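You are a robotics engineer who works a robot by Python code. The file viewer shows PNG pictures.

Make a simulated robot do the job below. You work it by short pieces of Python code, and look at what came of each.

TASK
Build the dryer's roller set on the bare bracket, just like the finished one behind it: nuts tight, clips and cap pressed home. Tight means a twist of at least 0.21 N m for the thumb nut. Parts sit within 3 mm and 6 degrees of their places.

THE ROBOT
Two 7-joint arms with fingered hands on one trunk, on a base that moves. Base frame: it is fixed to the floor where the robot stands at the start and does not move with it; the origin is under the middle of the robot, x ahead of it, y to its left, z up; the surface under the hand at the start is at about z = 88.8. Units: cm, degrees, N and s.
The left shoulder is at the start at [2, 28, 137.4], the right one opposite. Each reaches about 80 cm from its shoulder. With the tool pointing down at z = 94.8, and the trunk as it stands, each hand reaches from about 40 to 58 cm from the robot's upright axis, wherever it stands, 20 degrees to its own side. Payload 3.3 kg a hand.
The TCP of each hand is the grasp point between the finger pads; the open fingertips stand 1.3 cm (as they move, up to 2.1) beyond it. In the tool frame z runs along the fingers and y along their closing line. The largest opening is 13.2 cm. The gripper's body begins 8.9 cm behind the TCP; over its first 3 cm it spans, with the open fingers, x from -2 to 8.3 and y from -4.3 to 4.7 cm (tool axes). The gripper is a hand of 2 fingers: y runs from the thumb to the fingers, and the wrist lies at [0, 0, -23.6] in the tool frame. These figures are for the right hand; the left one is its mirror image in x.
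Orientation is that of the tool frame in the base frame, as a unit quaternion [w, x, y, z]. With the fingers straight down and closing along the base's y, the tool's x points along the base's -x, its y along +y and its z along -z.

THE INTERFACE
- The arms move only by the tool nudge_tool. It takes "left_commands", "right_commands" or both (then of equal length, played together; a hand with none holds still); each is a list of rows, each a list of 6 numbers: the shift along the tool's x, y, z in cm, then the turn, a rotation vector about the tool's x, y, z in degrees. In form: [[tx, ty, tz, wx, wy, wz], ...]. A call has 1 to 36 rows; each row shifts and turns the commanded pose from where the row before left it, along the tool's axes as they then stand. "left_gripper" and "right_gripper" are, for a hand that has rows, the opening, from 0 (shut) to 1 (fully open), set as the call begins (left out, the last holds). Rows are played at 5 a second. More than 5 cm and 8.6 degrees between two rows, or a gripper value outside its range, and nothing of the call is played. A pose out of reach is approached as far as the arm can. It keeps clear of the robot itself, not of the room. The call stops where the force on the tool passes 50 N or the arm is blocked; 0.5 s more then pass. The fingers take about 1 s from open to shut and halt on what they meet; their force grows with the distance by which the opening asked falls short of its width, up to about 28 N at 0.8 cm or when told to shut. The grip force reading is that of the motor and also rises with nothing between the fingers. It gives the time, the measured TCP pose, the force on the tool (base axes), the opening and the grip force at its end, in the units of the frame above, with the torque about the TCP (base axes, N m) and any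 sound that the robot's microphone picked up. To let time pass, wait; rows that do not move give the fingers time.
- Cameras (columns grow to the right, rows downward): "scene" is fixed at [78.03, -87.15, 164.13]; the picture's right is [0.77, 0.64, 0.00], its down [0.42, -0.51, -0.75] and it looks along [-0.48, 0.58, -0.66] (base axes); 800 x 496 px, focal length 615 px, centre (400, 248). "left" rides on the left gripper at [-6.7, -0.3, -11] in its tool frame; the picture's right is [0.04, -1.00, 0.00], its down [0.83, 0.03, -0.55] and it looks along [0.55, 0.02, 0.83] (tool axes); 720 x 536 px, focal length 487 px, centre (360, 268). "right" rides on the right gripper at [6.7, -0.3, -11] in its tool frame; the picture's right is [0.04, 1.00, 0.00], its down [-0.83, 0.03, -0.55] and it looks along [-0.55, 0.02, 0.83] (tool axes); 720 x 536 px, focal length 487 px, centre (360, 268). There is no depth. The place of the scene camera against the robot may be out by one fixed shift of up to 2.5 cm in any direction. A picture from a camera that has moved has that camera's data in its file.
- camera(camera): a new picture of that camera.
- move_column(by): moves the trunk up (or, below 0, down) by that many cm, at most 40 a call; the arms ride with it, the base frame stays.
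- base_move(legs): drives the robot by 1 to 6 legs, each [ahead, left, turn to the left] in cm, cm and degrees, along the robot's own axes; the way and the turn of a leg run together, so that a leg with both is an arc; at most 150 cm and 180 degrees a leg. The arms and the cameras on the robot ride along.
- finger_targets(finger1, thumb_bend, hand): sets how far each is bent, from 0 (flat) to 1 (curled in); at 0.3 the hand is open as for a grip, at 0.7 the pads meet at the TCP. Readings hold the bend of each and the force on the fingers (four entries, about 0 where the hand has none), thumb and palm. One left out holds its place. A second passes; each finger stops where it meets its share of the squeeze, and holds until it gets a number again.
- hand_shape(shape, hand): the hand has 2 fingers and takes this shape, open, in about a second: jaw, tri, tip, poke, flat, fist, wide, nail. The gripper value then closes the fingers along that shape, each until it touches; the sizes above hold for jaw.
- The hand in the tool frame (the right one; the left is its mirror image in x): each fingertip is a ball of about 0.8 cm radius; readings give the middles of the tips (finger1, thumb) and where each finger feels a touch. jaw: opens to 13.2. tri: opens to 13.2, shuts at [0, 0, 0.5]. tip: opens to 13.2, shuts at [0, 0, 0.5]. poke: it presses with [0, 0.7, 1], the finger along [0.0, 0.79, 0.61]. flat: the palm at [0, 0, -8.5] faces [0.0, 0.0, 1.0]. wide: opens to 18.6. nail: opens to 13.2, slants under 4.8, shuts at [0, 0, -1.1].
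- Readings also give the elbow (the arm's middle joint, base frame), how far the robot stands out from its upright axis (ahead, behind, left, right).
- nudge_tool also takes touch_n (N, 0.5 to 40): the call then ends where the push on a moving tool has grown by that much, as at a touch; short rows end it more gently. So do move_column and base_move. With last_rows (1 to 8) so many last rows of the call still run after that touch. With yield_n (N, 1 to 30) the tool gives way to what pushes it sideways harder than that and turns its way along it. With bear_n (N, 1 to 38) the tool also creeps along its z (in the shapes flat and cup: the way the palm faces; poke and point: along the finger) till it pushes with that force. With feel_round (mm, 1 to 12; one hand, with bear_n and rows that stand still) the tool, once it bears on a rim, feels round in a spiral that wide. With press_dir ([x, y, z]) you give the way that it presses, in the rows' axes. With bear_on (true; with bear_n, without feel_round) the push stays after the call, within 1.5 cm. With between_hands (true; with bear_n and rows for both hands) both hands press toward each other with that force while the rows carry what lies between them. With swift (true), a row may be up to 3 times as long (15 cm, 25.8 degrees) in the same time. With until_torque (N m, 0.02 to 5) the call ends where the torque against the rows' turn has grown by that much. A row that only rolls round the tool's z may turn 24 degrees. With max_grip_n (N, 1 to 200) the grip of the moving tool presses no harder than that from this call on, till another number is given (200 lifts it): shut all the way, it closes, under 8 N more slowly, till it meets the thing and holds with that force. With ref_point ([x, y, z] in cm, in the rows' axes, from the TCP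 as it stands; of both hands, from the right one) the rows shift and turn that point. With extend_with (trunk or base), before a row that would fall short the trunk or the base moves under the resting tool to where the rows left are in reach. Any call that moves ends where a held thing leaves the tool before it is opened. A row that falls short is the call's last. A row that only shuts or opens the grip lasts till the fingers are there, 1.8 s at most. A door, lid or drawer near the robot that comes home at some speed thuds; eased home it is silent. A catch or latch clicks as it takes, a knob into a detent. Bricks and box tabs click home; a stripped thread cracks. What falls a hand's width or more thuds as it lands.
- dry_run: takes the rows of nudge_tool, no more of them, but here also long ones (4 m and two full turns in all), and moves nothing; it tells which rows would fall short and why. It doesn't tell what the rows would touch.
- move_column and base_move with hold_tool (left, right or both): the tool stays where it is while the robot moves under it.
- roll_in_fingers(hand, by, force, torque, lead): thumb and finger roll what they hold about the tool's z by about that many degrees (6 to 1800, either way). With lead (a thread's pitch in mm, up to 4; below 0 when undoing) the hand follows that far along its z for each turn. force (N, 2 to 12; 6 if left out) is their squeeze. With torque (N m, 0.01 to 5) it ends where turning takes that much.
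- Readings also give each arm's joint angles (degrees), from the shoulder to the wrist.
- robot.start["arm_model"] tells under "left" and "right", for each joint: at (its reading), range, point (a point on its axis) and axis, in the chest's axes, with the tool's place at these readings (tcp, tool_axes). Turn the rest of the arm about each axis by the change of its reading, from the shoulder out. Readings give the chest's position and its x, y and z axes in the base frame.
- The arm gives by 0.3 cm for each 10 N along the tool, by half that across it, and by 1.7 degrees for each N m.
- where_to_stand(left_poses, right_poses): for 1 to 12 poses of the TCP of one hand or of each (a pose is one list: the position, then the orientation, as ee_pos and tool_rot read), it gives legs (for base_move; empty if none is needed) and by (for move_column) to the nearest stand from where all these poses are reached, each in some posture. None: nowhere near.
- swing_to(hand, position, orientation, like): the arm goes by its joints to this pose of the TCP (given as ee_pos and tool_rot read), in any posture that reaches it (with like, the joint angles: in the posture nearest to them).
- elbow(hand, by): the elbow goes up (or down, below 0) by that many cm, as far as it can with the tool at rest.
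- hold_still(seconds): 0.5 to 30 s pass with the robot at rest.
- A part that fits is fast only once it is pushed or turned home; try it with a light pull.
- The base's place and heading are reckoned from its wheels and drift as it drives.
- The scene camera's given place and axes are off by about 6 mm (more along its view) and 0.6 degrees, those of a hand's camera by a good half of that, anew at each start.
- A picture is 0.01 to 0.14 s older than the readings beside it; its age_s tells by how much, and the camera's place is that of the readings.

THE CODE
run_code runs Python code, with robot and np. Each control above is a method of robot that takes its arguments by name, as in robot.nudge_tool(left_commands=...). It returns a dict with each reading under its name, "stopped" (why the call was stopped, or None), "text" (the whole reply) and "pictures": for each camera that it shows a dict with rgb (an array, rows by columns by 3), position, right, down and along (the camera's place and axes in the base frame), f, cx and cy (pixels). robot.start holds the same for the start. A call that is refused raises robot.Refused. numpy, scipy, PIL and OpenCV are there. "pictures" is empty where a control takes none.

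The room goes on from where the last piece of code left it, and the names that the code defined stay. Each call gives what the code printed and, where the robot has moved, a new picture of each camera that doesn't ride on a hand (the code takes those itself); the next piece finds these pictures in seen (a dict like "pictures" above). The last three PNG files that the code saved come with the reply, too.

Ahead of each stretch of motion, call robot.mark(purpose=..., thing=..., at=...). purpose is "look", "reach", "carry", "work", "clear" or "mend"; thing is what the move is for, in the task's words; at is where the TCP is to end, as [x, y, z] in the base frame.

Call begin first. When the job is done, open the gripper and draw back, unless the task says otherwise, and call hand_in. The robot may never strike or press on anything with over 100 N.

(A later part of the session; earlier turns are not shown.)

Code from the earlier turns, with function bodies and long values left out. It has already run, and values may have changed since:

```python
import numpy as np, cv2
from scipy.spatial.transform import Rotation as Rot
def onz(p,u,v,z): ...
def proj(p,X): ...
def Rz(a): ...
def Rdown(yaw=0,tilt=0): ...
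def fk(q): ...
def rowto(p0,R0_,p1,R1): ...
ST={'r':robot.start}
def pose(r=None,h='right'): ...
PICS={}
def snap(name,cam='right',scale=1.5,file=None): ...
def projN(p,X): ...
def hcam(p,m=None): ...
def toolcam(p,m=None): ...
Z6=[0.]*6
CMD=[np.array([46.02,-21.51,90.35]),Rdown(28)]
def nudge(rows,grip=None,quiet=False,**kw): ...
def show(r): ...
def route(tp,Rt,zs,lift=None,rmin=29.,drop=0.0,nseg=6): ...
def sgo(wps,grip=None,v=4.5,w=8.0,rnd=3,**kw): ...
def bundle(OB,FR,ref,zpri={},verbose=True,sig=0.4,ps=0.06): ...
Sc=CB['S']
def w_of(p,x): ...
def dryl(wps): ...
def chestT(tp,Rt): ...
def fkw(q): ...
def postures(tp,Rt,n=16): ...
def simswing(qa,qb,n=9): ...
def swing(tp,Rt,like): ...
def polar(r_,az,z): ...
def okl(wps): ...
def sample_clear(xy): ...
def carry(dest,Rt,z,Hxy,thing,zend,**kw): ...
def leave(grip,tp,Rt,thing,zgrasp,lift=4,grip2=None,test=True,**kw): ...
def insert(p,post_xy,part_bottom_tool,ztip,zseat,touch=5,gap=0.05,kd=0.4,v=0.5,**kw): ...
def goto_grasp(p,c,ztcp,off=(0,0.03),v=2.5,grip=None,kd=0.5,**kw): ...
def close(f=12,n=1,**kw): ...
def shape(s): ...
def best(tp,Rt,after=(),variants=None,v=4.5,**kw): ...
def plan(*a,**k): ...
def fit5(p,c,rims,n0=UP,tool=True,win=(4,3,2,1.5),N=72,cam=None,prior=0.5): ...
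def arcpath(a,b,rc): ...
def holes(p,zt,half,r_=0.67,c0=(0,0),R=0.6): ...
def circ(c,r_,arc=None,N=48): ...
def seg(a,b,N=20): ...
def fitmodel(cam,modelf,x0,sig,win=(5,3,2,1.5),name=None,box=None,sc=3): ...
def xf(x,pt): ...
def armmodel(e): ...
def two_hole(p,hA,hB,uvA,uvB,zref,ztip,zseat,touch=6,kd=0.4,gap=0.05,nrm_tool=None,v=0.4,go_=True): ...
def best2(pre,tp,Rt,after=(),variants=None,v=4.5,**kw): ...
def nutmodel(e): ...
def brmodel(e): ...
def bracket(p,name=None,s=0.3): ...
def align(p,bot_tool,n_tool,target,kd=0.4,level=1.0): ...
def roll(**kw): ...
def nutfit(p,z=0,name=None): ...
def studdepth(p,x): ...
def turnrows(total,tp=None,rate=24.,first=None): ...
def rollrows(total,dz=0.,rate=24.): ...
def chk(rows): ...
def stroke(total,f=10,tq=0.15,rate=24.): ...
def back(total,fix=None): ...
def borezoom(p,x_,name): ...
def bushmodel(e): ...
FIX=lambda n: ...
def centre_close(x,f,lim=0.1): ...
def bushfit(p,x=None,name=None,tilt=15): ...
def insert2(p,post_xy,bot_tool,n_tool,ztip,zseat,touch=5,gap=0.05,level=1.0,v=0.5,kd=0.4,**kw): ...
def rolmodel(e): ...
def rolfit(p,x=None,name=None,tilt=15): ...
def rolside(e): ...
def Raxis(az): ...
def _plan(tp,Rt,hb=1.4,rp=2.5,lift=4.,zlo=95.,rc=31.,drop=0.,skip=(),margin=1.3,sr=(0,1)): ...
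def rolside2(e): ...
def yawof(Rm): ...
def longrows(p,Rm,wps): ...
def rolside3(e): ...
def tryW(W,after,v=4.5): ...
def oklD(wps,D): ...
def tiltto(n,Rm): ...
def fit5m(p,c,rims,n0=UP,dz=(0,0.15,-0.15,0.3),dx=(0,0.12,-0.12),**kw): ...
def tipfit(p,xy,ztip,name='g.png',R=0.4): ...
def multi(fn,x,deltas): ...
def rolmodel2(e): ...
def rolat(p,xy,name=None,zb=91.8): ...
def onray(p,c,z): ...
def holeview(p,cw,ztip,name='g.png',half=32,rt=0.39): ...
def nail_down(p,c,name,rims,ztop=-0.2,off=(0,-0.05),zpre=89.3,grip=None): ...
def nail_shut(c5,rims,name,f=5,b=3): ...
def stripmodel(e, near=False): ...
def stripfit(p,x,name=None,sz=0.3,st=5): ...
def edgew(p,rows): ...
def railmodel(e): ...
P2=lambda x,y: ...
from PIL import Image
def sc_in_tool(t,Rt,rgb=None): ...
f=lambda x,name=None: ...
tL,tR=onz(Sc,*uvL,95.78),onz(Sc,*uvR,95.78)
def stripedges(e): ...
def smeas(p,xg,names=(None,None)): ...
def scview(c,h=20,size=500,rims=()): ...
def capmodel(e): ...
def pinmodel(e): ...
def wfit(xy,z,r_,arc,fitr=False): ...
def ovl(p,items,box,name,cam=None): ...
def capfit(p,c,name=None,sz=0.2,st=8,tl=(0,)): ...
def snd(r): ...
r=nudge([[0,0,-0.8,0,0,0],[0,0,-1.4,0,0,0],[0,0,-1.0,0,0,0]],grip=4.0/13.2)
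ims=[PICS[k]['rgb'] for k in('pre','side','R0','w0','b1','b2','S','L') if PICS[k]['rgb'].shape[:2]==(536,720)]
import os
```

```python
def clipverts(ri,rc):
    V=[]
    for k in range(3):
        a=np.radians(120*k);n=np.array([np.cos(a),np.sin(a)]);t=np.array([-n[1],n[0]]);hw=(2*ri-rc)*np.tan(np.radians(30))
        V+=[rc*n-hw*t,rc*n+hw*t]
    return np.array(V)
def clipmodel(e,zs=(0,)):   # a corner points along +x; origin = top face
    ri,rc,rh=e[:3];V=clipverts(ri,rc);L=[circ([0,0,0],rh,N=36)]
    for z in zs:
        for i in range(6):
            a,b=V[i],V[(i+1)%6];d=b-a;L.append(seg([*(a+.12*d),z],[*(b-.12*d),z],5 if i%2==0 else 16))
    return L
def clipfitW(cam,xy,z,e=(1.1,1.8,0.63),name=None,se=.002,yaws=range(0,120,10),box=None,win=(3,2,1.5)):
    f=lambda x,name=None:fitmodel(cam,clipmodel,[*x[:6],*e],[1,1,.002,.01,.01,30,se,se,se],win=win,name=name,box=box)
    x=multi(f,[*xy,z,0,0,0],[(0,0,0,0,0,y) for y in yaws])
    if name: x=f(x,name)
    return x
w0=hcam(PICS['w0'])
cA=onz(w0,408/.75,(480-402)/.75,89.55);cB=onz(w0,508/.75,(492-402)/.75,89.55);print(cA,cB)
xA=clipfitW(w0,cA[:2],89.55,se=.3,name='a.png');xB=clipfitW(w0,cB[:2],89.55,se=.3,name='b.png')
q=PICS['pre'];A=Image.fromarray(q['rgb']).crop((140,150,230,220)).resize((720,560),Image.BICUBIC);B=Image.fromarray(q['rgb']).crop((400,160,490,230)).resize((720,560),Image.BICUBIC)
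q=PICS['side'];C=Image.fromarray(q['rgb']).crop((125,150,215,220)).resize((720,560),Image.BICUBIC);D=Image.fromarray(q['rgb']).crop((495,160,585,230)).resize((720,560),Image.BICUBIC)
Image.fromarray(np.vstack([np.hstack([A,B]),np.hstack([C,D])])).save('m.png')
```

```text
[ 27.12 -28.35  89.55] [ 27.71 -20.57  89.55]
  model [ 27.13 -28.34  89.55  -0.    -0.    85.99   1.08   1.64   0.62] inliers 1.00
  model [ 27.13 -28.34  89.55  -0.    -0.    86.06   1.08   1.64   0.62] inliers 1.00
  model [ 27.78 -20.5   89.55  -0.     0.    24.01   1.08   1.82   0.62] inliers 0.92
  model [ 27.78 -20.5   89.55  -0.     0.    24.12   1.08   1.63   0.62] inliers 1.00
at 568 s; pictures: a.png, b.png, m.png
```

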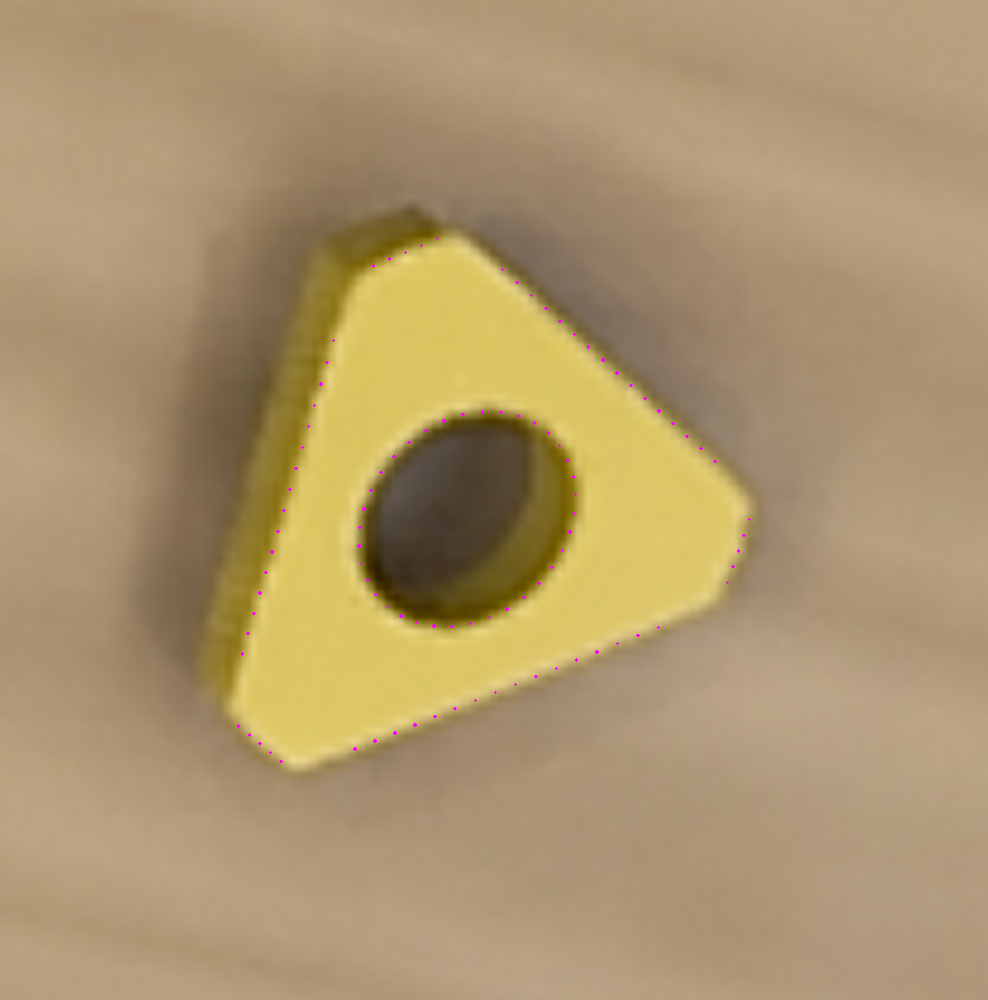

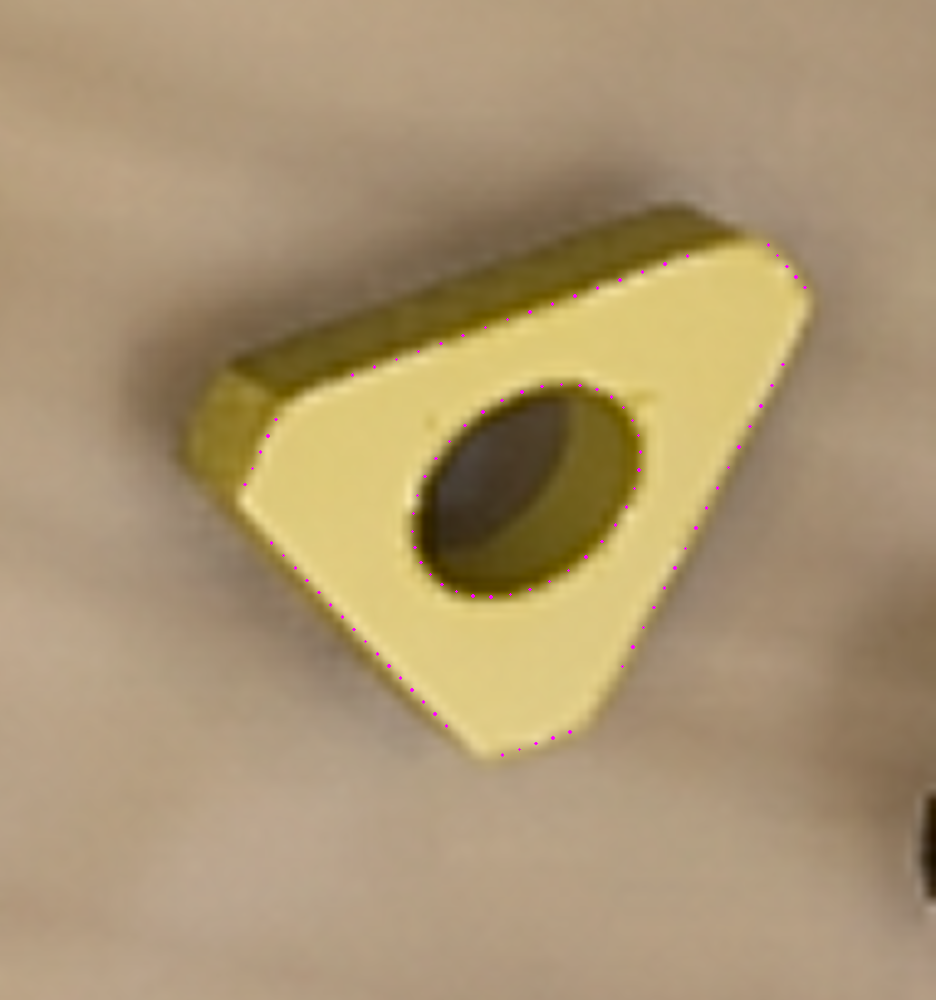

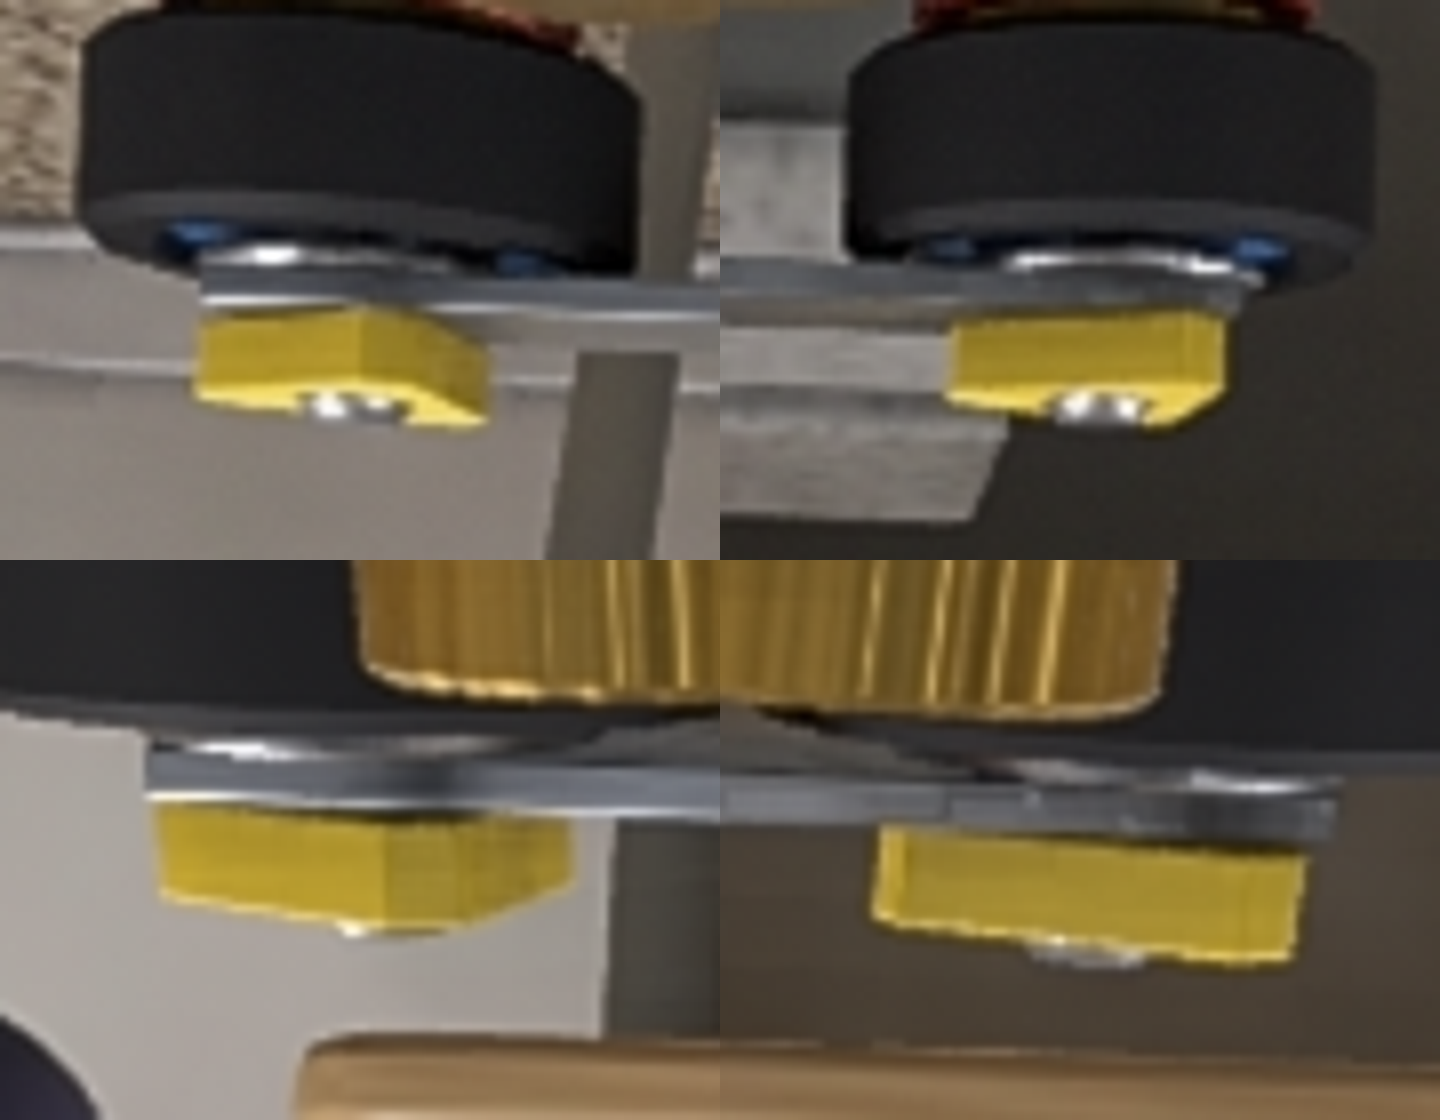

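```python
CL=(1.08,1.64,0.62)
Sc['rgb']=seen['scene']['rgb']
pre,side=hcam(PICS['pre']),hcam(PICS['side'])
def ray(cam,u,v):
    d=np.array(cam['along'])+(u-cam['cx'])/cam['f']*np.array(cam['right'])+(v-cam['cy'])/cam['f']*np.array(cam['down']);return np.array(cam['position']),d/np.linalg.norm(d)
def tri(rs):
    A=sum(np.eye(3)-np.outer(d,d) for o,d in rs);b=sum((np.eye(3)-np.outer(d,d))@o for o,d in rs);return np.linalg.solve(A,b)
tipSL=tri([ray(pre,400+380/8,160+415/8),ray(side,495+365/8,160+400/8),ray(Sc,300+1133/6,400+452/6)]);print(tipSL)
dirn=np.array([np.cos(np.radians(78.85)),np.sin(np.radians(78.85)),0])
print(tri([ray(pre,140+350/8,150+415/8),ray(side,125+375/8,150+372/8)]),tipSL-23.0*dirn)
xS=clipfitW(Sc,onz(Sc,300+1133/6,400+455/6,tipSL[2]-0.2)[:2],tipSL[2]-0.2,e=CL,name='a.png',box=(465,450,515,496),win=(2,1.5))
# sample plate's turn from the scene picture
print([onz(Sc,300+u/6,400+v/6,tipSL[2]-6.25).round(2) for u,v in((778,8),(0,568),(1010,325))])
```

```text
[ 64.31 -54.14 103.13]
[ 60.44 -76.73 103.07] [ 59.86 -76.71 103.13]
  model [ 64.29 -54.38 102.93   0.     0.     7.09   1.08   1.64   0.62] inliers 0.82
  model [ 64.32 -54.4  102.93   0.     0.    15.98   1.08   1.64   0.62] inliers 0.80
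[array([ 51.56, -47.29,  96.88]), array([ 47.62, -66.44,  96.88]), array([ 59.58, -50.36,  96.88])]
at 568 s; pictures: a.png
```

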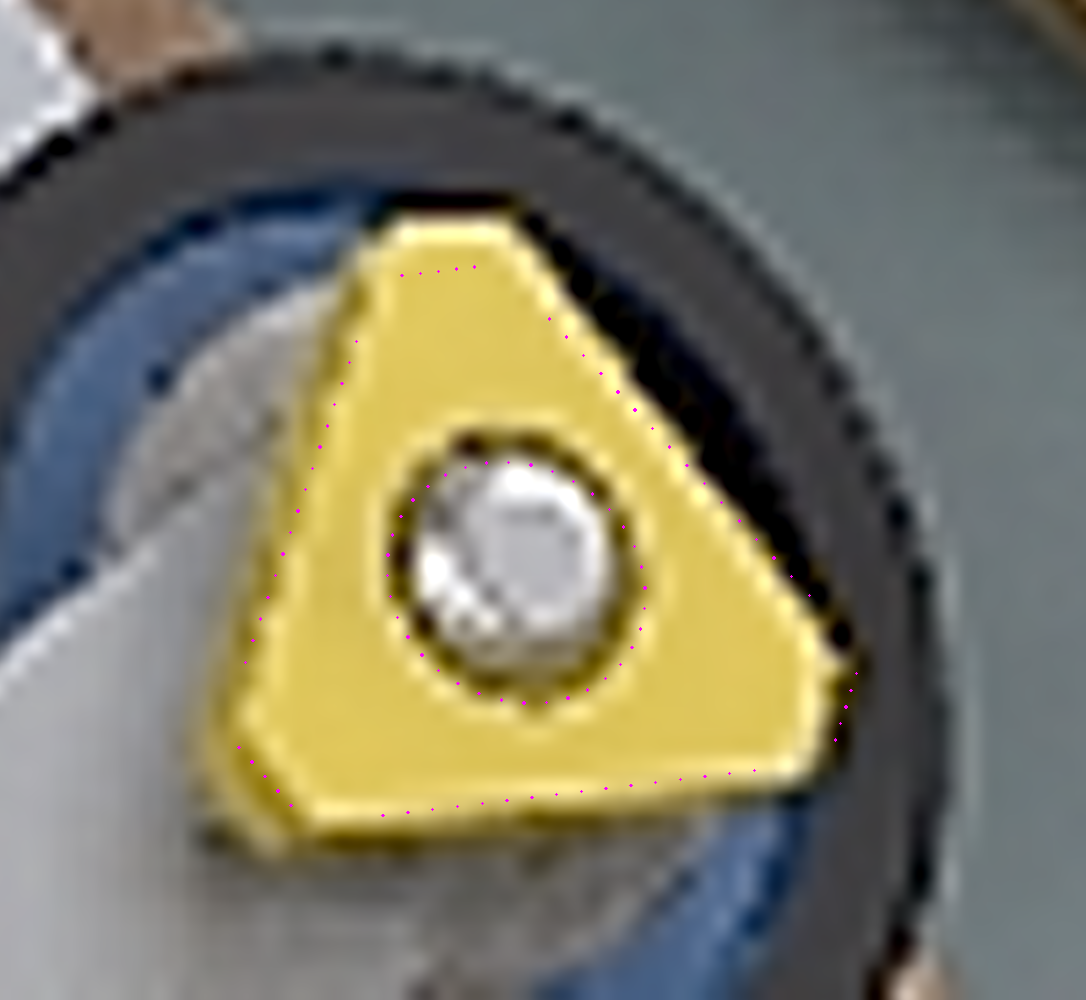

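```python
V=clipverts(1.08,1.64)
def edges(cam,c,yaw):
    P=np.c_[V@Rz(yaw)[:2,:2].T+c[:2],np.full(6,c[2])];u=projN(cam,P)[:,0]-proj(cam,c)[0]
    o=np.array(cam['position'])[:2];vis=set()
    for i in range(6):
        a,b=P[i,:2],P[(i+1)%6,:2];n=np.array([(b-a)[1],-(b-a)[0]])
        if n@(o-a)>0: vis|={i,(i+1)%6}
    return np.sort(u[list(vis)]*8).round(0)
cR=np.array([60.0,-76.7,102.5]);cLs=np.array([64.3,-54.2,102.5])
print('R side seen',np.array([157,385,468,575])-372,' pre seen',np.array([200,362,490])-348)
for y in range(0,120,6): print(y,edges(side,cR,y),edges(pre,cR,y))
print('L side seen',np.array([878,900,1255,1300])-1090,' pre',np.array([950,1185,1225])-1098)
for y in (6,10,14,18,22): print(y,edges(side,cLs,y),edges(pre,cLs,y))
```

```text
R side seen [-215   13   96  203]  pre seen [-148   14  142]
0 [-236.   77.  151.] [-161.   62.   96.  112.]
6 [-237.   53.  132.  163.] [-163.   46.   99.  109.]
12 [-236.   28.  111.  178.] [-164.   29.   85.  120.]
18 [-232.    3.   88.  191.] [-162.   12.   69.  130.]
24 [-226.  -23.   64.  203.] [-159.   -6.   53.  139.]
30 [-217.  -48.   40.  212.] [-155.  -23.   37.  146.]
36 [-206.  -73.   14.  220.] [-148.  -41.   20.  152.]
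42 [-193.  -98.  -11.  225.] [-140.  -57.    2.  157.]
48 [-178. -120.  -37.  227.] [-131.  -74.  -15.  159.]
54 [-162. -142.  -62.  228.] [-120.  -89.  -33.  160.]
60 [-162.  -87.  225.] [-103.  -50.  159.]
66 [-180. -110.  221.  226.] [-116.  -66.  156.  158.]
72 [-195. -132.  213.  228.] [-128.  -82.  152.  160.]
78 [-209. -153.  204.  227.] [-138.  -97.  146.  160.]
84 [-220. -172.  192.  223.] [-147. -110.  138.  158.]
90 [-228. -189.  177.  217.] [-154. -123.  129.  154.]
96 [-234. -203.  161.  209.] [-159. -134.  118.  149.]
102 [-237. -215.  143.  198.] [-162. -143.  106.  142.]
108 [-237. -225.  122.  184.] [-164. -151.   92.  133.]
114 [-235. -231.  101.  169.] [-163. -157.   78.  123.]
L side seen [-212 -190  165  210]  pre [-148   87  127]
6 [-209. -165.  193.  227.] [-150. -129.  110.  142.]
10 [-214. -176.  183.  223.] [-152. -134.  102.  137.]
14 [-218. -185.  173.  218.] [-153. -139.   94.  132.]
18 [-221. -194.  161.  211.] [-153. -143.   84.  126.]
22 [-223. -201.  148.  204.] [-153. -147.   75.  119.]
at 568 s; pictures: none, as the robot has not moved
```

```python
cA=np.array([27.0,-28.3]);cB=np.array([27.7,-20.45])
for D in(0,2,3,4,5,7):
    out=[]
    for nm,c,ys in(('A',cA,(-4,56)),('B',cB,(-6,54))):
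        for y in ys:
            out.append((nm,y,okl([((26,-48,99.5),Rdown((72+y)/2))]+[(np.array(q,float)-[0,0,D],Rn) for q,Rn in[(np.r_[c+[1,-3],95],Rdown(y)),(np.r_[c,92],None),(np.r_[c,88.3],None)]])[:40]))
    for nm,c in(('L',tL),('R',tR)):
        for y in(-11.5,48.5,108.5):
            out.append((nm,y,okl([((26,-57,101),Rdown((72+y)/2))]+[(np.array(q,float)-[0,0,D],Rn) for q,Rn in[(np.r_[c[:2],98],Rdown(y)),(np.r_[c[:2],94.0],None)]])[:40]))
    print(D,out)
```

```text
0 [('A', -4, ' row 2, 3 (row 2: joint 4 at its end (1 '), ('A', 56, ' row 2, 3 (row 2: joint 4 at its end (1 '), ('B', -6, ' row 2, 3, 4 (row 2: joint 4 at its end '), ('B', 54, ' row 2, 3, 4 (row 2: joint 4 at its end '), ('L', -11.5, 'ok'), ('L', 48.5, 'ok'), ('L', 108.5, 'ok'), ('R', -11.5, 'ok'), ('R', 48.5, 'ok'), ('R', 108.5, 'ok')]
2 [('A', -4, 'ok'), ('A', 56, 'ok'), ('B', -6, ' row 2, 3 (row 2: joint 4 at its end (1 '), ('B', 54, ' row 2, 3 (row 2: joint 4 at its end (1 '), ('L', -11.5, 'ok'), ('L', 48.5, 'ok'), ('L', 108.5, 'ok'), ('R', -11.5, 'ok'), ('R', 48.5, 'ok'), ('R', 108.5, 'ok')]
3 [('A', -4, 'ok'), ('A', 56, 'ok'), ('B', -6, ' row 2, 3 (row 2: joint 4 at its end (1 '), ('B', 54, ' row 2, 3 (row 2: joint 4 at its end (1 '), ('L', -11.5, 'ok'), ('L', 48.5, 'ok'), ('L', 108.5, 'ok'), ('R', -11.5, 'ok'), ('R', 48.5, 'ok'), ('R', 108.5, 'ok')]
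4 [('A', -4, 'ok'), ('A', 56, 'ok'), ('B', -6, ' row 2 (row 2: joint 4 at its end (1 is '), ('B', 54, ' row 2 (row 2: joint 4 at its end (1 is '), ('L', -11.5, 'ok'), ('L', 48.5, 'ok'), ('L', 108.5, 'ok'), ('R', -11.5, 'ok'), ('R', 48.5, 'ok'), ('R', 108.5, 'ok')]
5 [('A', -4, 'ok'), ('A', 56, 'ok'), ('B', -6, 'ok'), ('B', 54, 'ok'), ('L', -11.5, 'ok'), ('L', 48.5, 'ok'), ('L', 108.5, 'ok'), ('R', -11.5, 'ok'), ('R', 48.5, 'ok'), ('R', 108.5, 'ok')]
7 [('A', -4, 'ok'), ('A', 56, 'ok'), ('B', -6, 'ok'), ('B', 54, 'ok'), ('L', -11.5, 'ok'), ('L', 48.5, 'ok'), ('L', 108.5, 'ok'), ('R', -11.5, 'ok'), ('R', 48.5, 'ok'), ('R', 108.5, 'ok')]
at 568 s; pictures: scene
```

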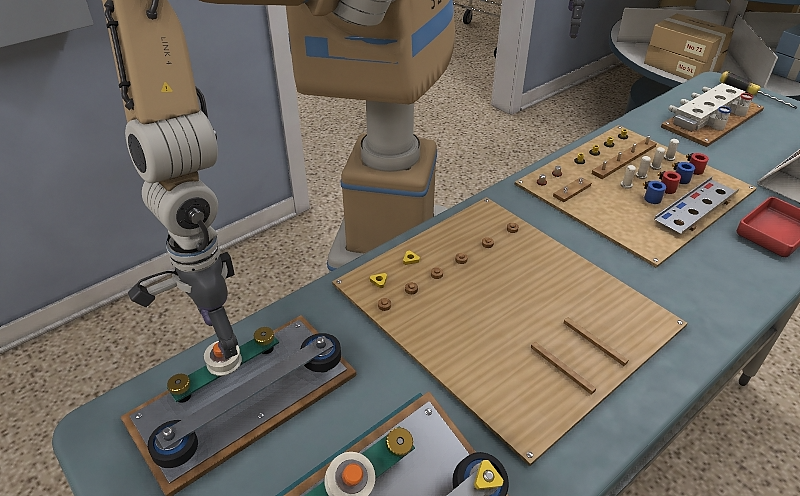

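```python
am=robot.start['arm_model']['right']
print({k:(v if k in('tcp',) else None) for k,v in am.items()} if isinstance(am,dict) else type(am))
try: print([j['range'] for j in am['joints']])
except Exception as e: print(am)
def chain(wps,D,full=False):
    rows=[];p_,Rm=CMD
    for q,Rn in wps:
        q=np.array(q,float)-[0,0,D];Rn=Rm if Rn is None else Rn;rows.append(rowto(p_,Rm,q,Rn));p_,Rm=q,Rn
    o=robot.dry_run(right_commands=rows);t=o['text'].split('\n')[0];return o if full else('ok' if t.startswith('every') else t[28:130])
def toclip(c,y,y0): return [((26,-44,100.5),Rdown((y0+y)/2)),(np.r_[c+[0.5,-2],94],Rdown(y)),(np.r_[c,88.3],None)]
def topost(c,y,t,y2): return [(np.r_[c+[0.5,-1],94],None),((30,-42,99),Rdown((y+y2)/2)),(np.r_[t[:2],98.3],Rdown(y2)),(np.r_[t[:2],94.2],None),(np.r_[t[:2],98.3],None)]
st=[((22,-57,97.3+5),None)]
for D in(2,3,5,6):
    for nm,c,y,y2 in(('A',cA,-4,48.5),('A',cA,56,108.5),('A',cA,56,-11.5),('B',cB,54,48.5),('B',cB,-6,-11.5)):
        print(D,nm,y,y2,'R:',chain(toclip(c,y,72)+topost(c,y,tR,y2),D),'| L:',chain(toclip(c,y,72)+topost(c,y,tL,y2),D))
o=chain(toclip(cB,54,72)+topost(cB,54,tR,48.5)[:-1],5,True);print(o['text'][:600],o.keys())
```

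```text
{'at': None, 'range': None, 'point': None, 'axis': None, 'slides': None, 'tcp': [33.25, -40.54, -17.35], 'tool_axes': None}
{'at': [-24.94, 137.93, 20.06, 113.23, -58.41, 32.76, 52.16], 'range': [[-66.0, 170.0], [-23.0, 147.0], [-147.0, 147.0], [2.0, 144.0], [-84.0, 84.0], [-115.0, 115.0], [-172.0, 172.0]], 'point': [[1.55, -21.12, 0.14], [1.55, -27.73, 0.15], [4.27, -33.57, 6.06], [13.29, -46.48, 19.3], [30.0, -38.09, 12.21], [33.07, -40.46, 6.29], [33.11, -40.48, 0.79]], 'axis': [[0.0, -1.0, 0.0021], [-0.9081, 0.0009, 0.4187], [0.3108, -0.6686, 0.6755], [-0.0479, 0.6988, 0.7137], [0.66, -0.5142, 0.5477], [0.6135, 0.7897, 0.002], [0.0075, -0.0033, -1.0]], 'slides': [False, False, False, False, False, False, False], 'tcp': [33.25, -40.54, -17.35], 'tool_axes': [[-1.0, 0.0001, -0.0075], [0.0001, 1.0, -0.0033], [0.0075, -0.0033, -1.0]]}
2 A -4 48.5 R: ok | L: ok
2 A 56 108.5 R: ok | L: ok
2 A 56 -11.5 R: ok | L: ok
2 B 54 48.5 R:  row 2, 3, 4, 5, 7 (row 2: joint 4 at its end (1 is at the shoulder); short by 14.4 cm and 5.0 degrees | L:  row 2, 3, 4, 5 (row 2: joint 4 at its end (1 is at the shoulder); short by 14.4 cm and 5.0 degrees; a
2 B -6 -11.5 R:  row 2, 3, 4, 5, 7 (row 2: joint 4 at its end (1 is at the shoulder); short by 14.7 cm and 25.0 degree | L:  row 2, 3, 4, 5 (row 2: joint 4 at its end (1 is at the shoulder); short by 14.7 cm and 25.0 degrees; 
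3 A -4 48.5 R: ok | L: ok
3 A 56 108.5 R: ok | L: ok
3 A 56 -11.5 R: ok | L: ok
3 B 54 48.5 R:  row 2, 5, 7 (row 2: joint 4 at its end (1 is at the shoulder); short by 11.2 cm and 5.0 degrees; anot | L:  row 2, 5 (row 2: joint 4 at its end (1 is at the shoulder); short by 11.2 cm and 5.0 degrees; another
3 B -6 -11.5 R:  row 2, 5, 7 (row 2: joint 4 at its end (1 is at the shoulder); short by 12.6 cm and 22.0 degrees; ano | L:  row 2, 5 (row 2: joint 4 at its end (1 is at the shoulder); short by 12.6 cm and 22.0 degrees; anothe
5 A -4 48.5 R: ok | L: ok
5 A 56 108.5 R: ok | L: ok
5 A 56 -11.5 R: ok | L: ok
5 B 54 48.5 R: ok | L: ok
5 B -6 -11.5 R:  row 7 (row 7: joint 3 at its end (1 is at the shoulder); short by 4.0 cm and 0.0 degrees; another pos | L: ok
6 A -4 48.5 R: ok | L: ok
6 A 56 108.5 R: ok | L: ok
6 A 56 -11.5 R: ok | L: ok
6 B 54 48.5 R: ok | L: ok
6 B -6 -11.5 R: ok | L: ok
every row is in reach
right fingertips at the last pose, as now bent (base frame): [[26.4, -68.8, 90.1], [30.6, -72.5, 90.1]] dict_keys(['stopped', 'text', 'every row is in reach', 'right fingertips at the last pose, as now bent (base frame)', 'pictures'])
at 568 s; pictures: scene
```

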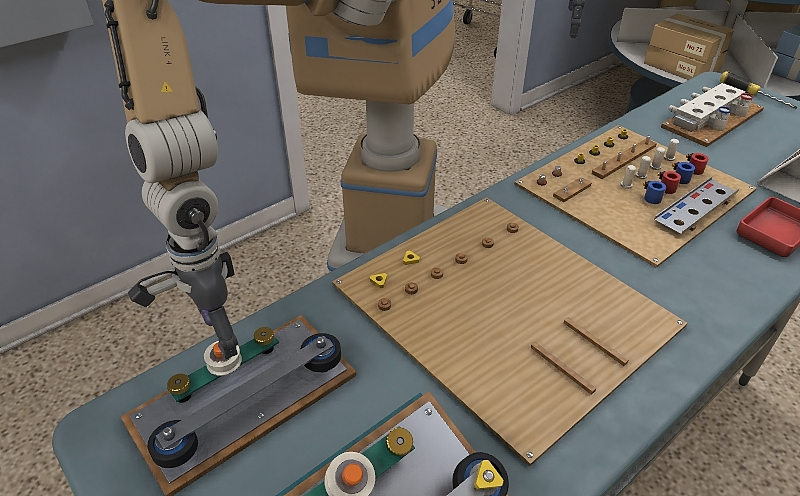

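```python
for D in(5,6,7,8,10):
    c1=toclip(cA,-4,72)+topost(cA,-4,tR,48.5)
    print(D,chain(c1,D),'|',chain(c1+toclip(cB,-6,48.5)+topost(cB,-6,tL,-11.5),D))
print([onz(Sc,u,v,89.7).round(1) for u,v in((385,302),(411,286),(436,271))])
```

```text
5 ok | ok
6 ok | ok
7 ok | ok
8 ok | ok
10 ok | ok
[array([ 31.4, -32.2,  89.7]), array([ 32.5, -26.5,  89.7]), array([ 33.6, -20.9,  89.7])]
at 568 s; pictures: scene
```

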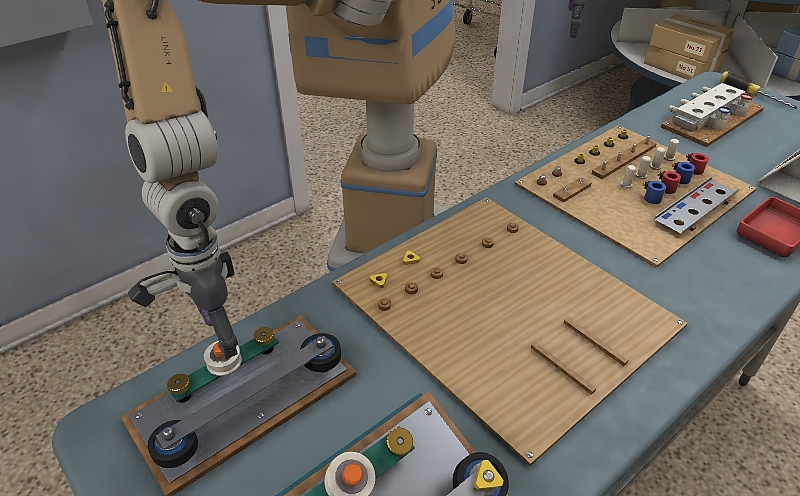

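```python
gA=cA+0.28*np.array([np.cos(np.radians(86)),np.sin(np.radians(86))])
robot.mark(purpose='reach',thing='clip',at=[float(gA[0]),float(gA[1]),88.6])
r=robot.move_column(by=6.5);ST['r']=r;CMD[0]=pose(r)[0];show(r)
r=sgo([((25.5,-44,101),Rdown(38)),(np.r_[gA+[0.1,-1.5],94.3],Rdown(-4)),(np.r_[gA,91.8],Rdown(-4))],v=4.0,w=7.5,rnd=3,grip=3.7/13.2)
p=snap('cAh')
def clipfit(p,c,name=None,sz=0.002,st=.01,yaws=(0,),dxy=((0,0),(.15,0),(-.15,0),(0,.15),(0,-.15))):
    """tool frame; x[5] = turn of a corner from the tool's x"""
    tc=toolcam(p);hcam(p)
    mf=lambda e:clipmodel(e)
    f=lambda x,name=None:fitmodel(tc,mf,[*x[:6],*CL],[1,1,sz,st,st,10]+[.002]*3,win=(5,3,2,1.5),name=name)
    x=multi(f,list(c)[:6],[(a,b,0,0,0,y) for a,b in dxy for y in yaws])
    if name: f(x,name)
    cw=p['Rt']@Rot.from_rotvec(np.radians(x[3:6])).apply([1,0,0])
    print('  clip top',w_of(p,x[:3]),'corner yaw %.1f'%(np.degrees(np.arctan2(cw[1],cw[0]))%120));return x
hcam(p);x=clipfit(p,[*(p['Rt'].T@(np.r_[cA,89.55]-p['tcp'][0])),0,0,90],'f.png',yaws=(0,5,-5),dxy=[(a,b) for a in(0,.25,-.25) for b in(0,.25,-.25)])
```

```text
t 569.5 stop None p [ 22.15 -57.62 103.63] yaw 71.8 zax [0.0, -0.007] F [-0.5, -0.6, -0.1] M [-0.01, -0.05, 0.02] w 3.83 g 0.0 q [43, 127, -135, 106, -4, 9, -70]
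t 572.7 stop None p [ 26.74 -27.97  92.11] yaw -3.8 zax [-0.004, 0.004] F [0.3, -0.2, 0.8] M [0.04, -0.01, 0.03] w 3.8 g 0.2 q [39, 75, -121, 131, -14, -52, 51]
   dev [-0.28  0.05  0.31]
  model [-0.13 -0.45  2.56 -0.   -0.   90.34  1.08  1.64  0.62] inliers 1.00
  model [-0.13 -0.45  2.56 -0.   -0.   90.34  1.08  1.64  0.62] inliers 1.00
  clip top [ 26.83 -28.42  89.55] corner yaw 85.9
at 573 s; pictures: scene, cAh.png, f.png
```

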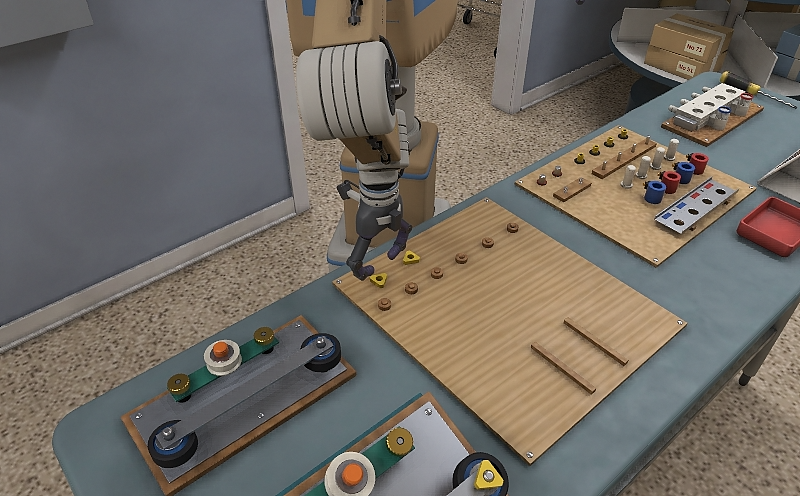

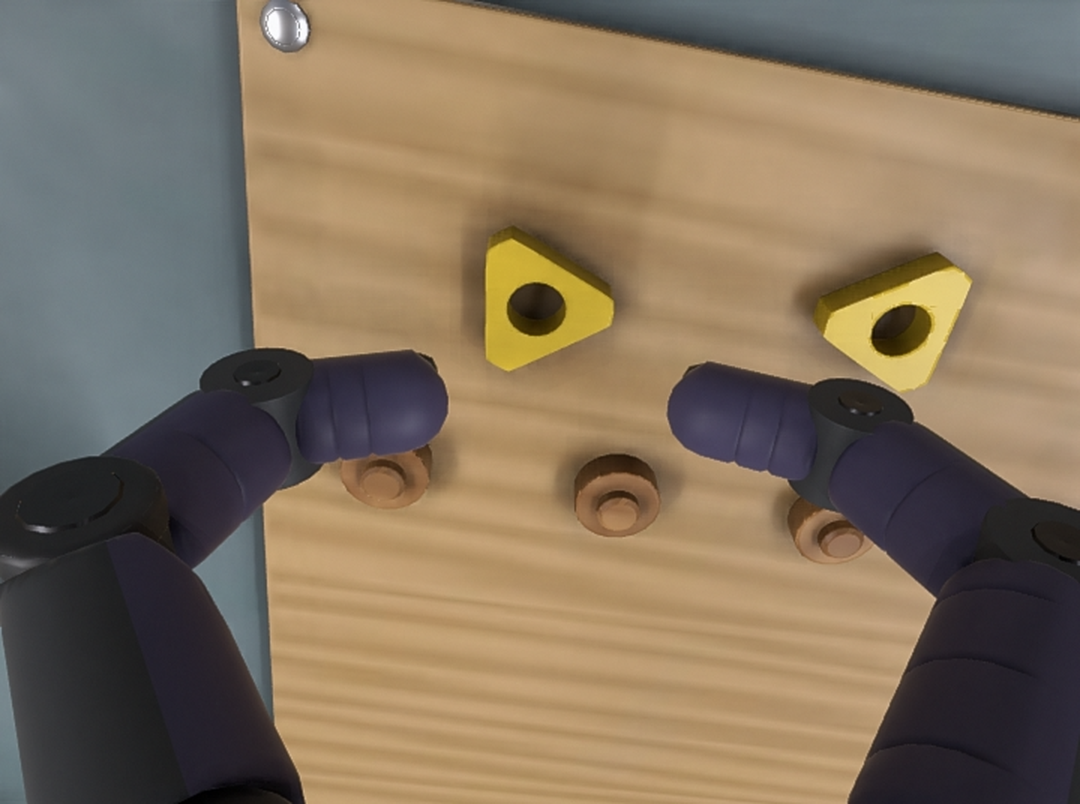

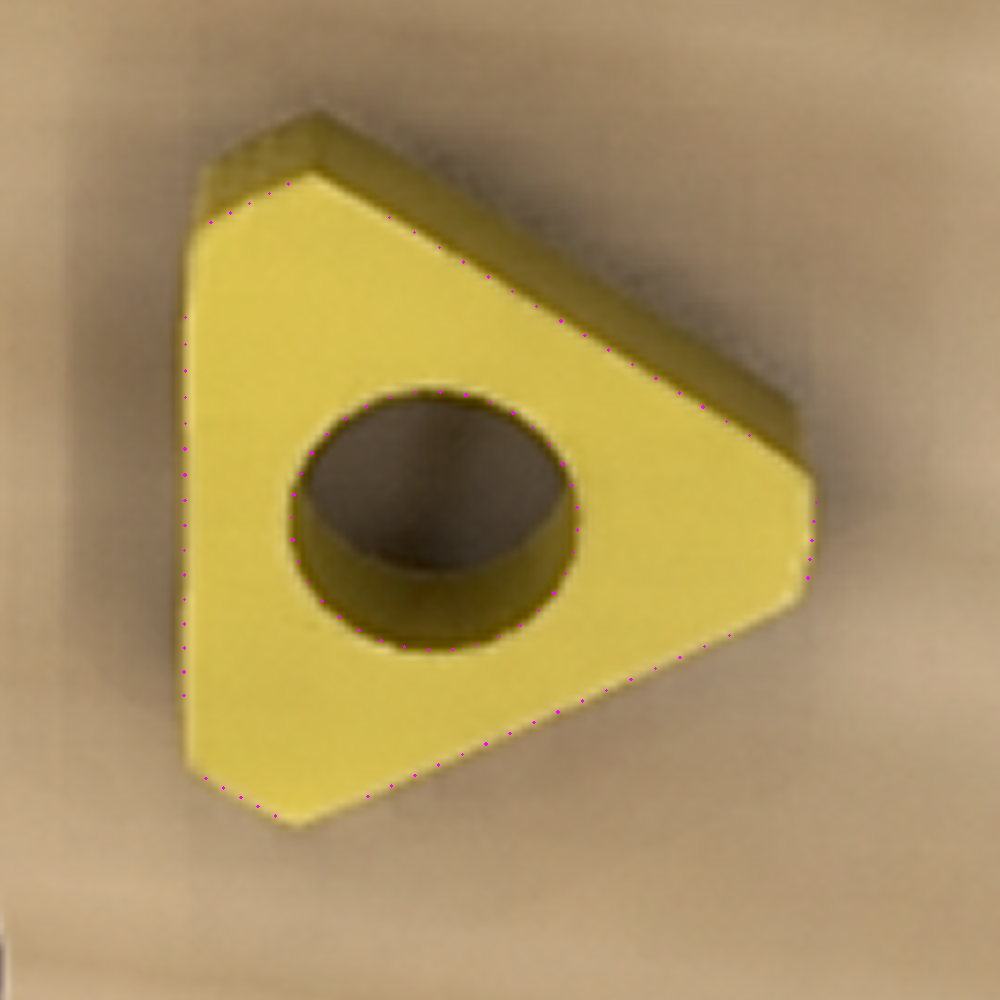

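```python
def clipdown(p,x,nm):
    g=w_of(p,xf(x,[0.28,0,0]));hole=w_of(p,x[:3])
    goto_grasp(p,g,89.35,off=(0,-0.08),v=1.0)
    p=snap('g',scale=0);hcam(p)
    x=clipfit(p,[*(p['Rt'].T@(hole-p['tcp'][0])),0,0,x[5]],sz=0.15)
    gt=xf(x,[0.28,0,0]);print('grip point',gt)
    r=nudge([[float(gt[0]),float(gt[1]+0.08),0.3,0,0,0],[0,0,0.2,0,0,0]]+[[0,0,0.12,0,0,0]]*6,touch_n=2.5)
    print(r['right_fingertips'],r['right_finger forces'])
    p=snap(nm);x=clipfit(p,[0,-0.08-0.28*np.sin(np.radians(x[5])),-1.0,0,0,x[5]],'f.png',sz=0.15);print('grip point',xf(x,[0.28,0,0]));return p,x
p,x=clipdown(p,x,'cAd')
```

```text
grasp correction [ 0.01 -0.07 -2.53]
t 573.7 stop None p [ 26.77 -27.94  89.39] yaw -3.8 zax [-0.004, 0.004] F [0.5, 0.4, -0.4] M [-0.02, -0.02, 0.02] w 3.8 g 0.1 q [36, 71, -121, 125, -10, -50, 49]
   dev [-0.19  0.14  0.04]
  model [ 0.   -0.4  -0.18 -0.   -0.   90.33  1.08  1.64  0.62] inliers 0.99
  clip top [ 26.74 -28.34  89.56] corner yaw 85.9
grip point [ 0.   -0.12 -0.18]
t 575.7 stop stopped in row 8 (right hand): the force on the tool changed by as much as was asked; the commanded pose now lies on the row's line, as far along as the tool got p [ 26.87 -27.9   88.44] yaw -3.8 zax [-0.004, 0.004] F [-0.6, 0.3, 1.1] M [0.02, -0.02, -0.01] w 3.81 g 0.1 q [35, 70, -120, 123, -9, -49, 49]
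   >> stopped in row 8 (right hand): the force on the tool changed by as much as was asked; the commanded pose now lies on the row's line, as far along as the tool got
   dev [-0.04  0.18  0.3 ]
[[-0.01, 2.65, -1.14], [-0.01, -2.69, -1.13]] [0.9, 0.0, 0.0, 0.1, 0.1, 0.0]
  model [ 0.07 -0.48 -1.08 -0.   -0.   90.35  1.08  1.64  0.62] inliers 1.00
  model [ 0.07 -0.48 -1.09 -0.   -0.   90.36  1.08  1.64  0.62] inliers 1.00
  clip top [ 26.78 -28.38  89.52] corner yaw 85.9
grip point [ 0.06 -0.2  -1.08]
at 576 s; pictures: scene, cAd.png, f.png
```

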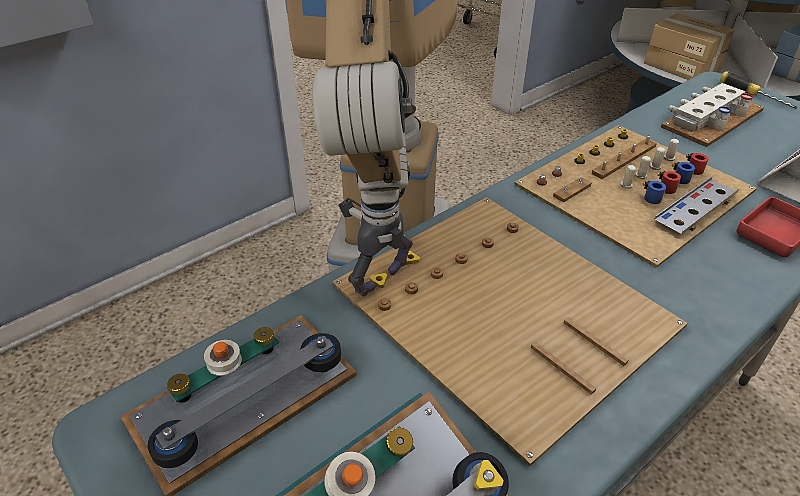

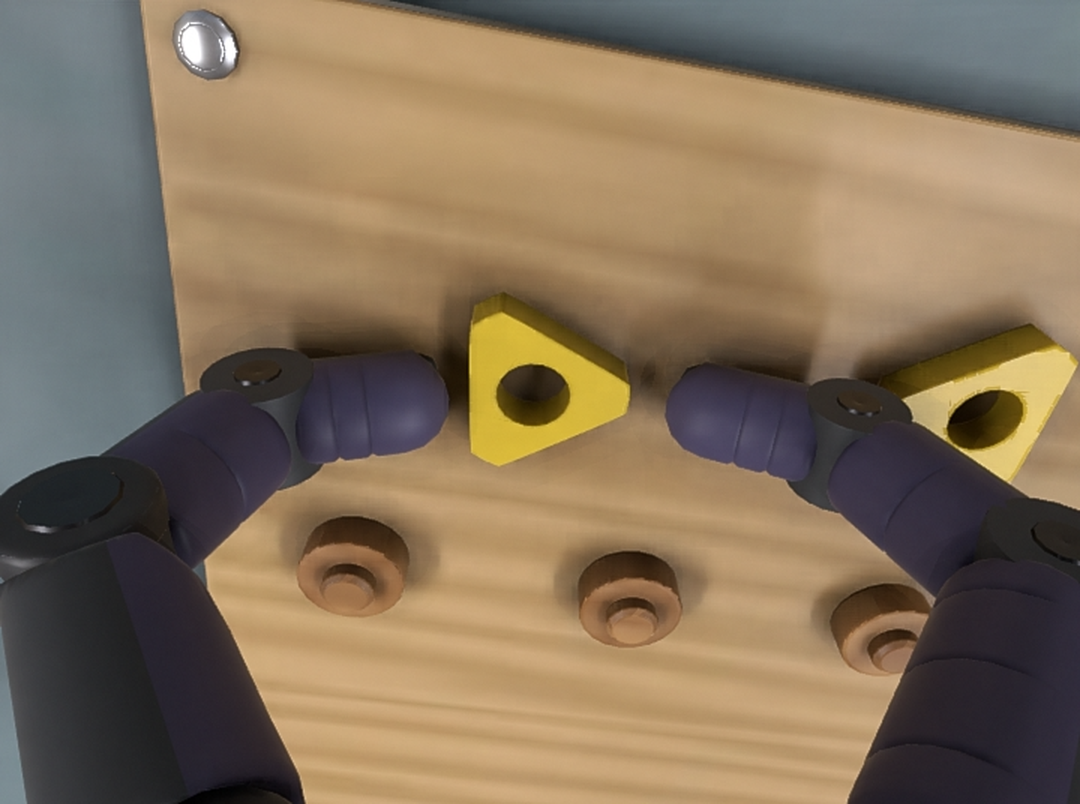

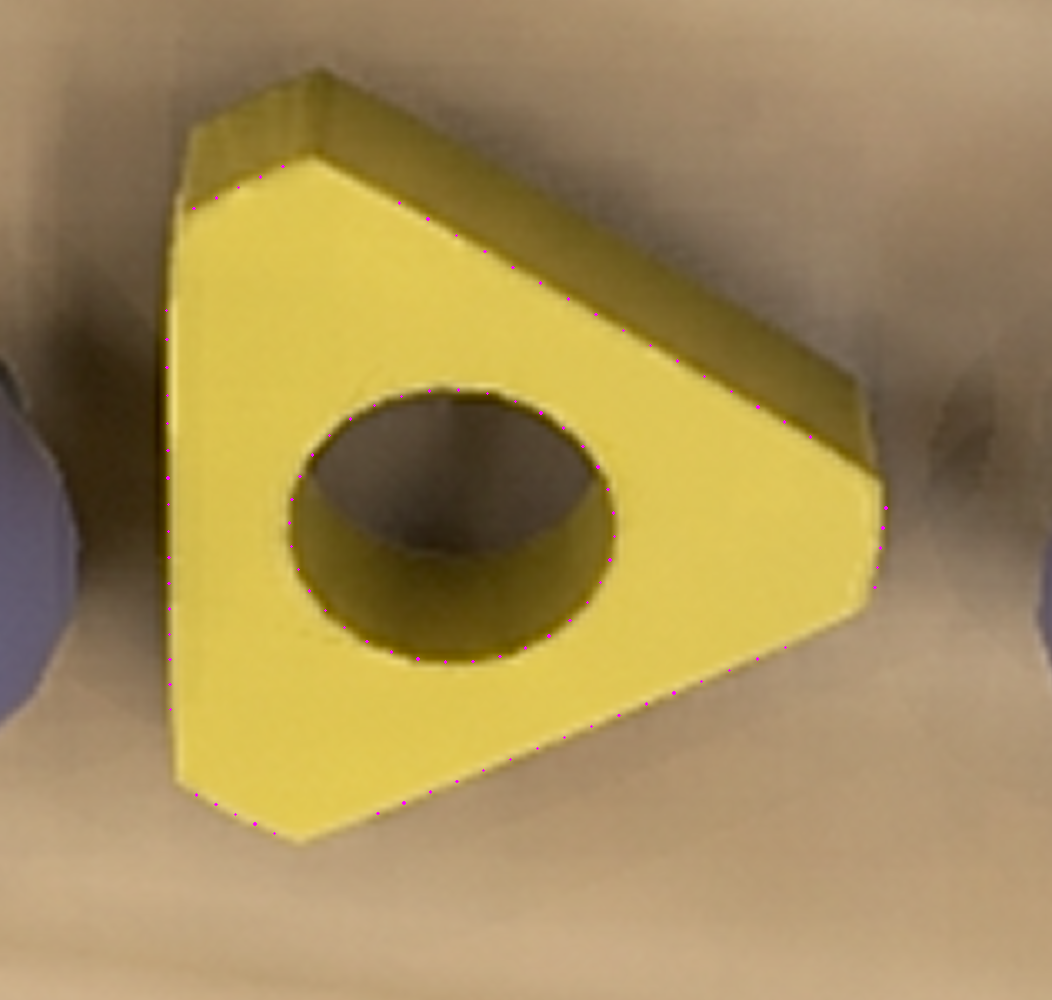

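```python
def clipshut(x,nm):
    r=nudge([Z6]*3,grip=0,max_grip_n=7,bear_n=3);print(r['right_fingertips'],r['right_finger forces'])
    p=snap(nm,scale=0);x=clipfit(p,x,'f.png',sz=0.15,st=4);print('grip point',xf(x,[0.28,0,0]));return r,p,x
r,p,x=clipshut(x,'cAg')
assert r['right_grasp_force']>2.5 and abs(x[0])<0.3
robot.mark(purpose='carry',thing='clip',at=[float(tR[0]),float(tR[1]),94.4])
r=nudge([[0,0,-0.4,0,0,0],[0,0,-0.8,0,0,0],[0,0,-0.8,0,0,0]]);print(r['right_fingertips'],r['right_finger forces'])
p=snap('cAl');x=clipfit(p,x,'f.png',sz=0.3,st=6)
```

```text
t 577.2 stop None p [ 27.01 -28.13  88.39] yaw -3.8 zax [-0.004, 0.002] F [-0.3, -0.3, -0.4] M [0.02, 0.0, -0.01] w 1.61 g 0.0 q [35, 69, -120, 122, -9, -48, 49]
   dev [ 0.14 -0.23 -0.05]
[[0.01, 1.1, -1.47], [0.04, -1.68, -1.27]] [0.2, 0.0, 0.0, 0.0, 0.2, 0.0]
  model [ 0.02 -0.34 -1.04  1.5   0.11 88.32  1.08  1.64  0.62] inliers 0.34
  model [ 0.03 -0.35 -1.01  0.62 -1.11 87.71  1.08  1.64  0.62] inliers 0.38
  clip top [ 26.97 -28.47  89.43] corner yaw 87.9
grip point [ 0.03 -0.06 -1.04]
Traceback (most recent call last):
  File "code238", line 5, in <module>
    assert r['right_grasp_force']>2.5 and abs(x[0])<0.3
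           ^^^^^^^^^^^^^^^^^^^^^^^^^^^^^^^^^^^^^^^^^^^^
AssertionError
at 577 s; pictures: scene, f.png
```

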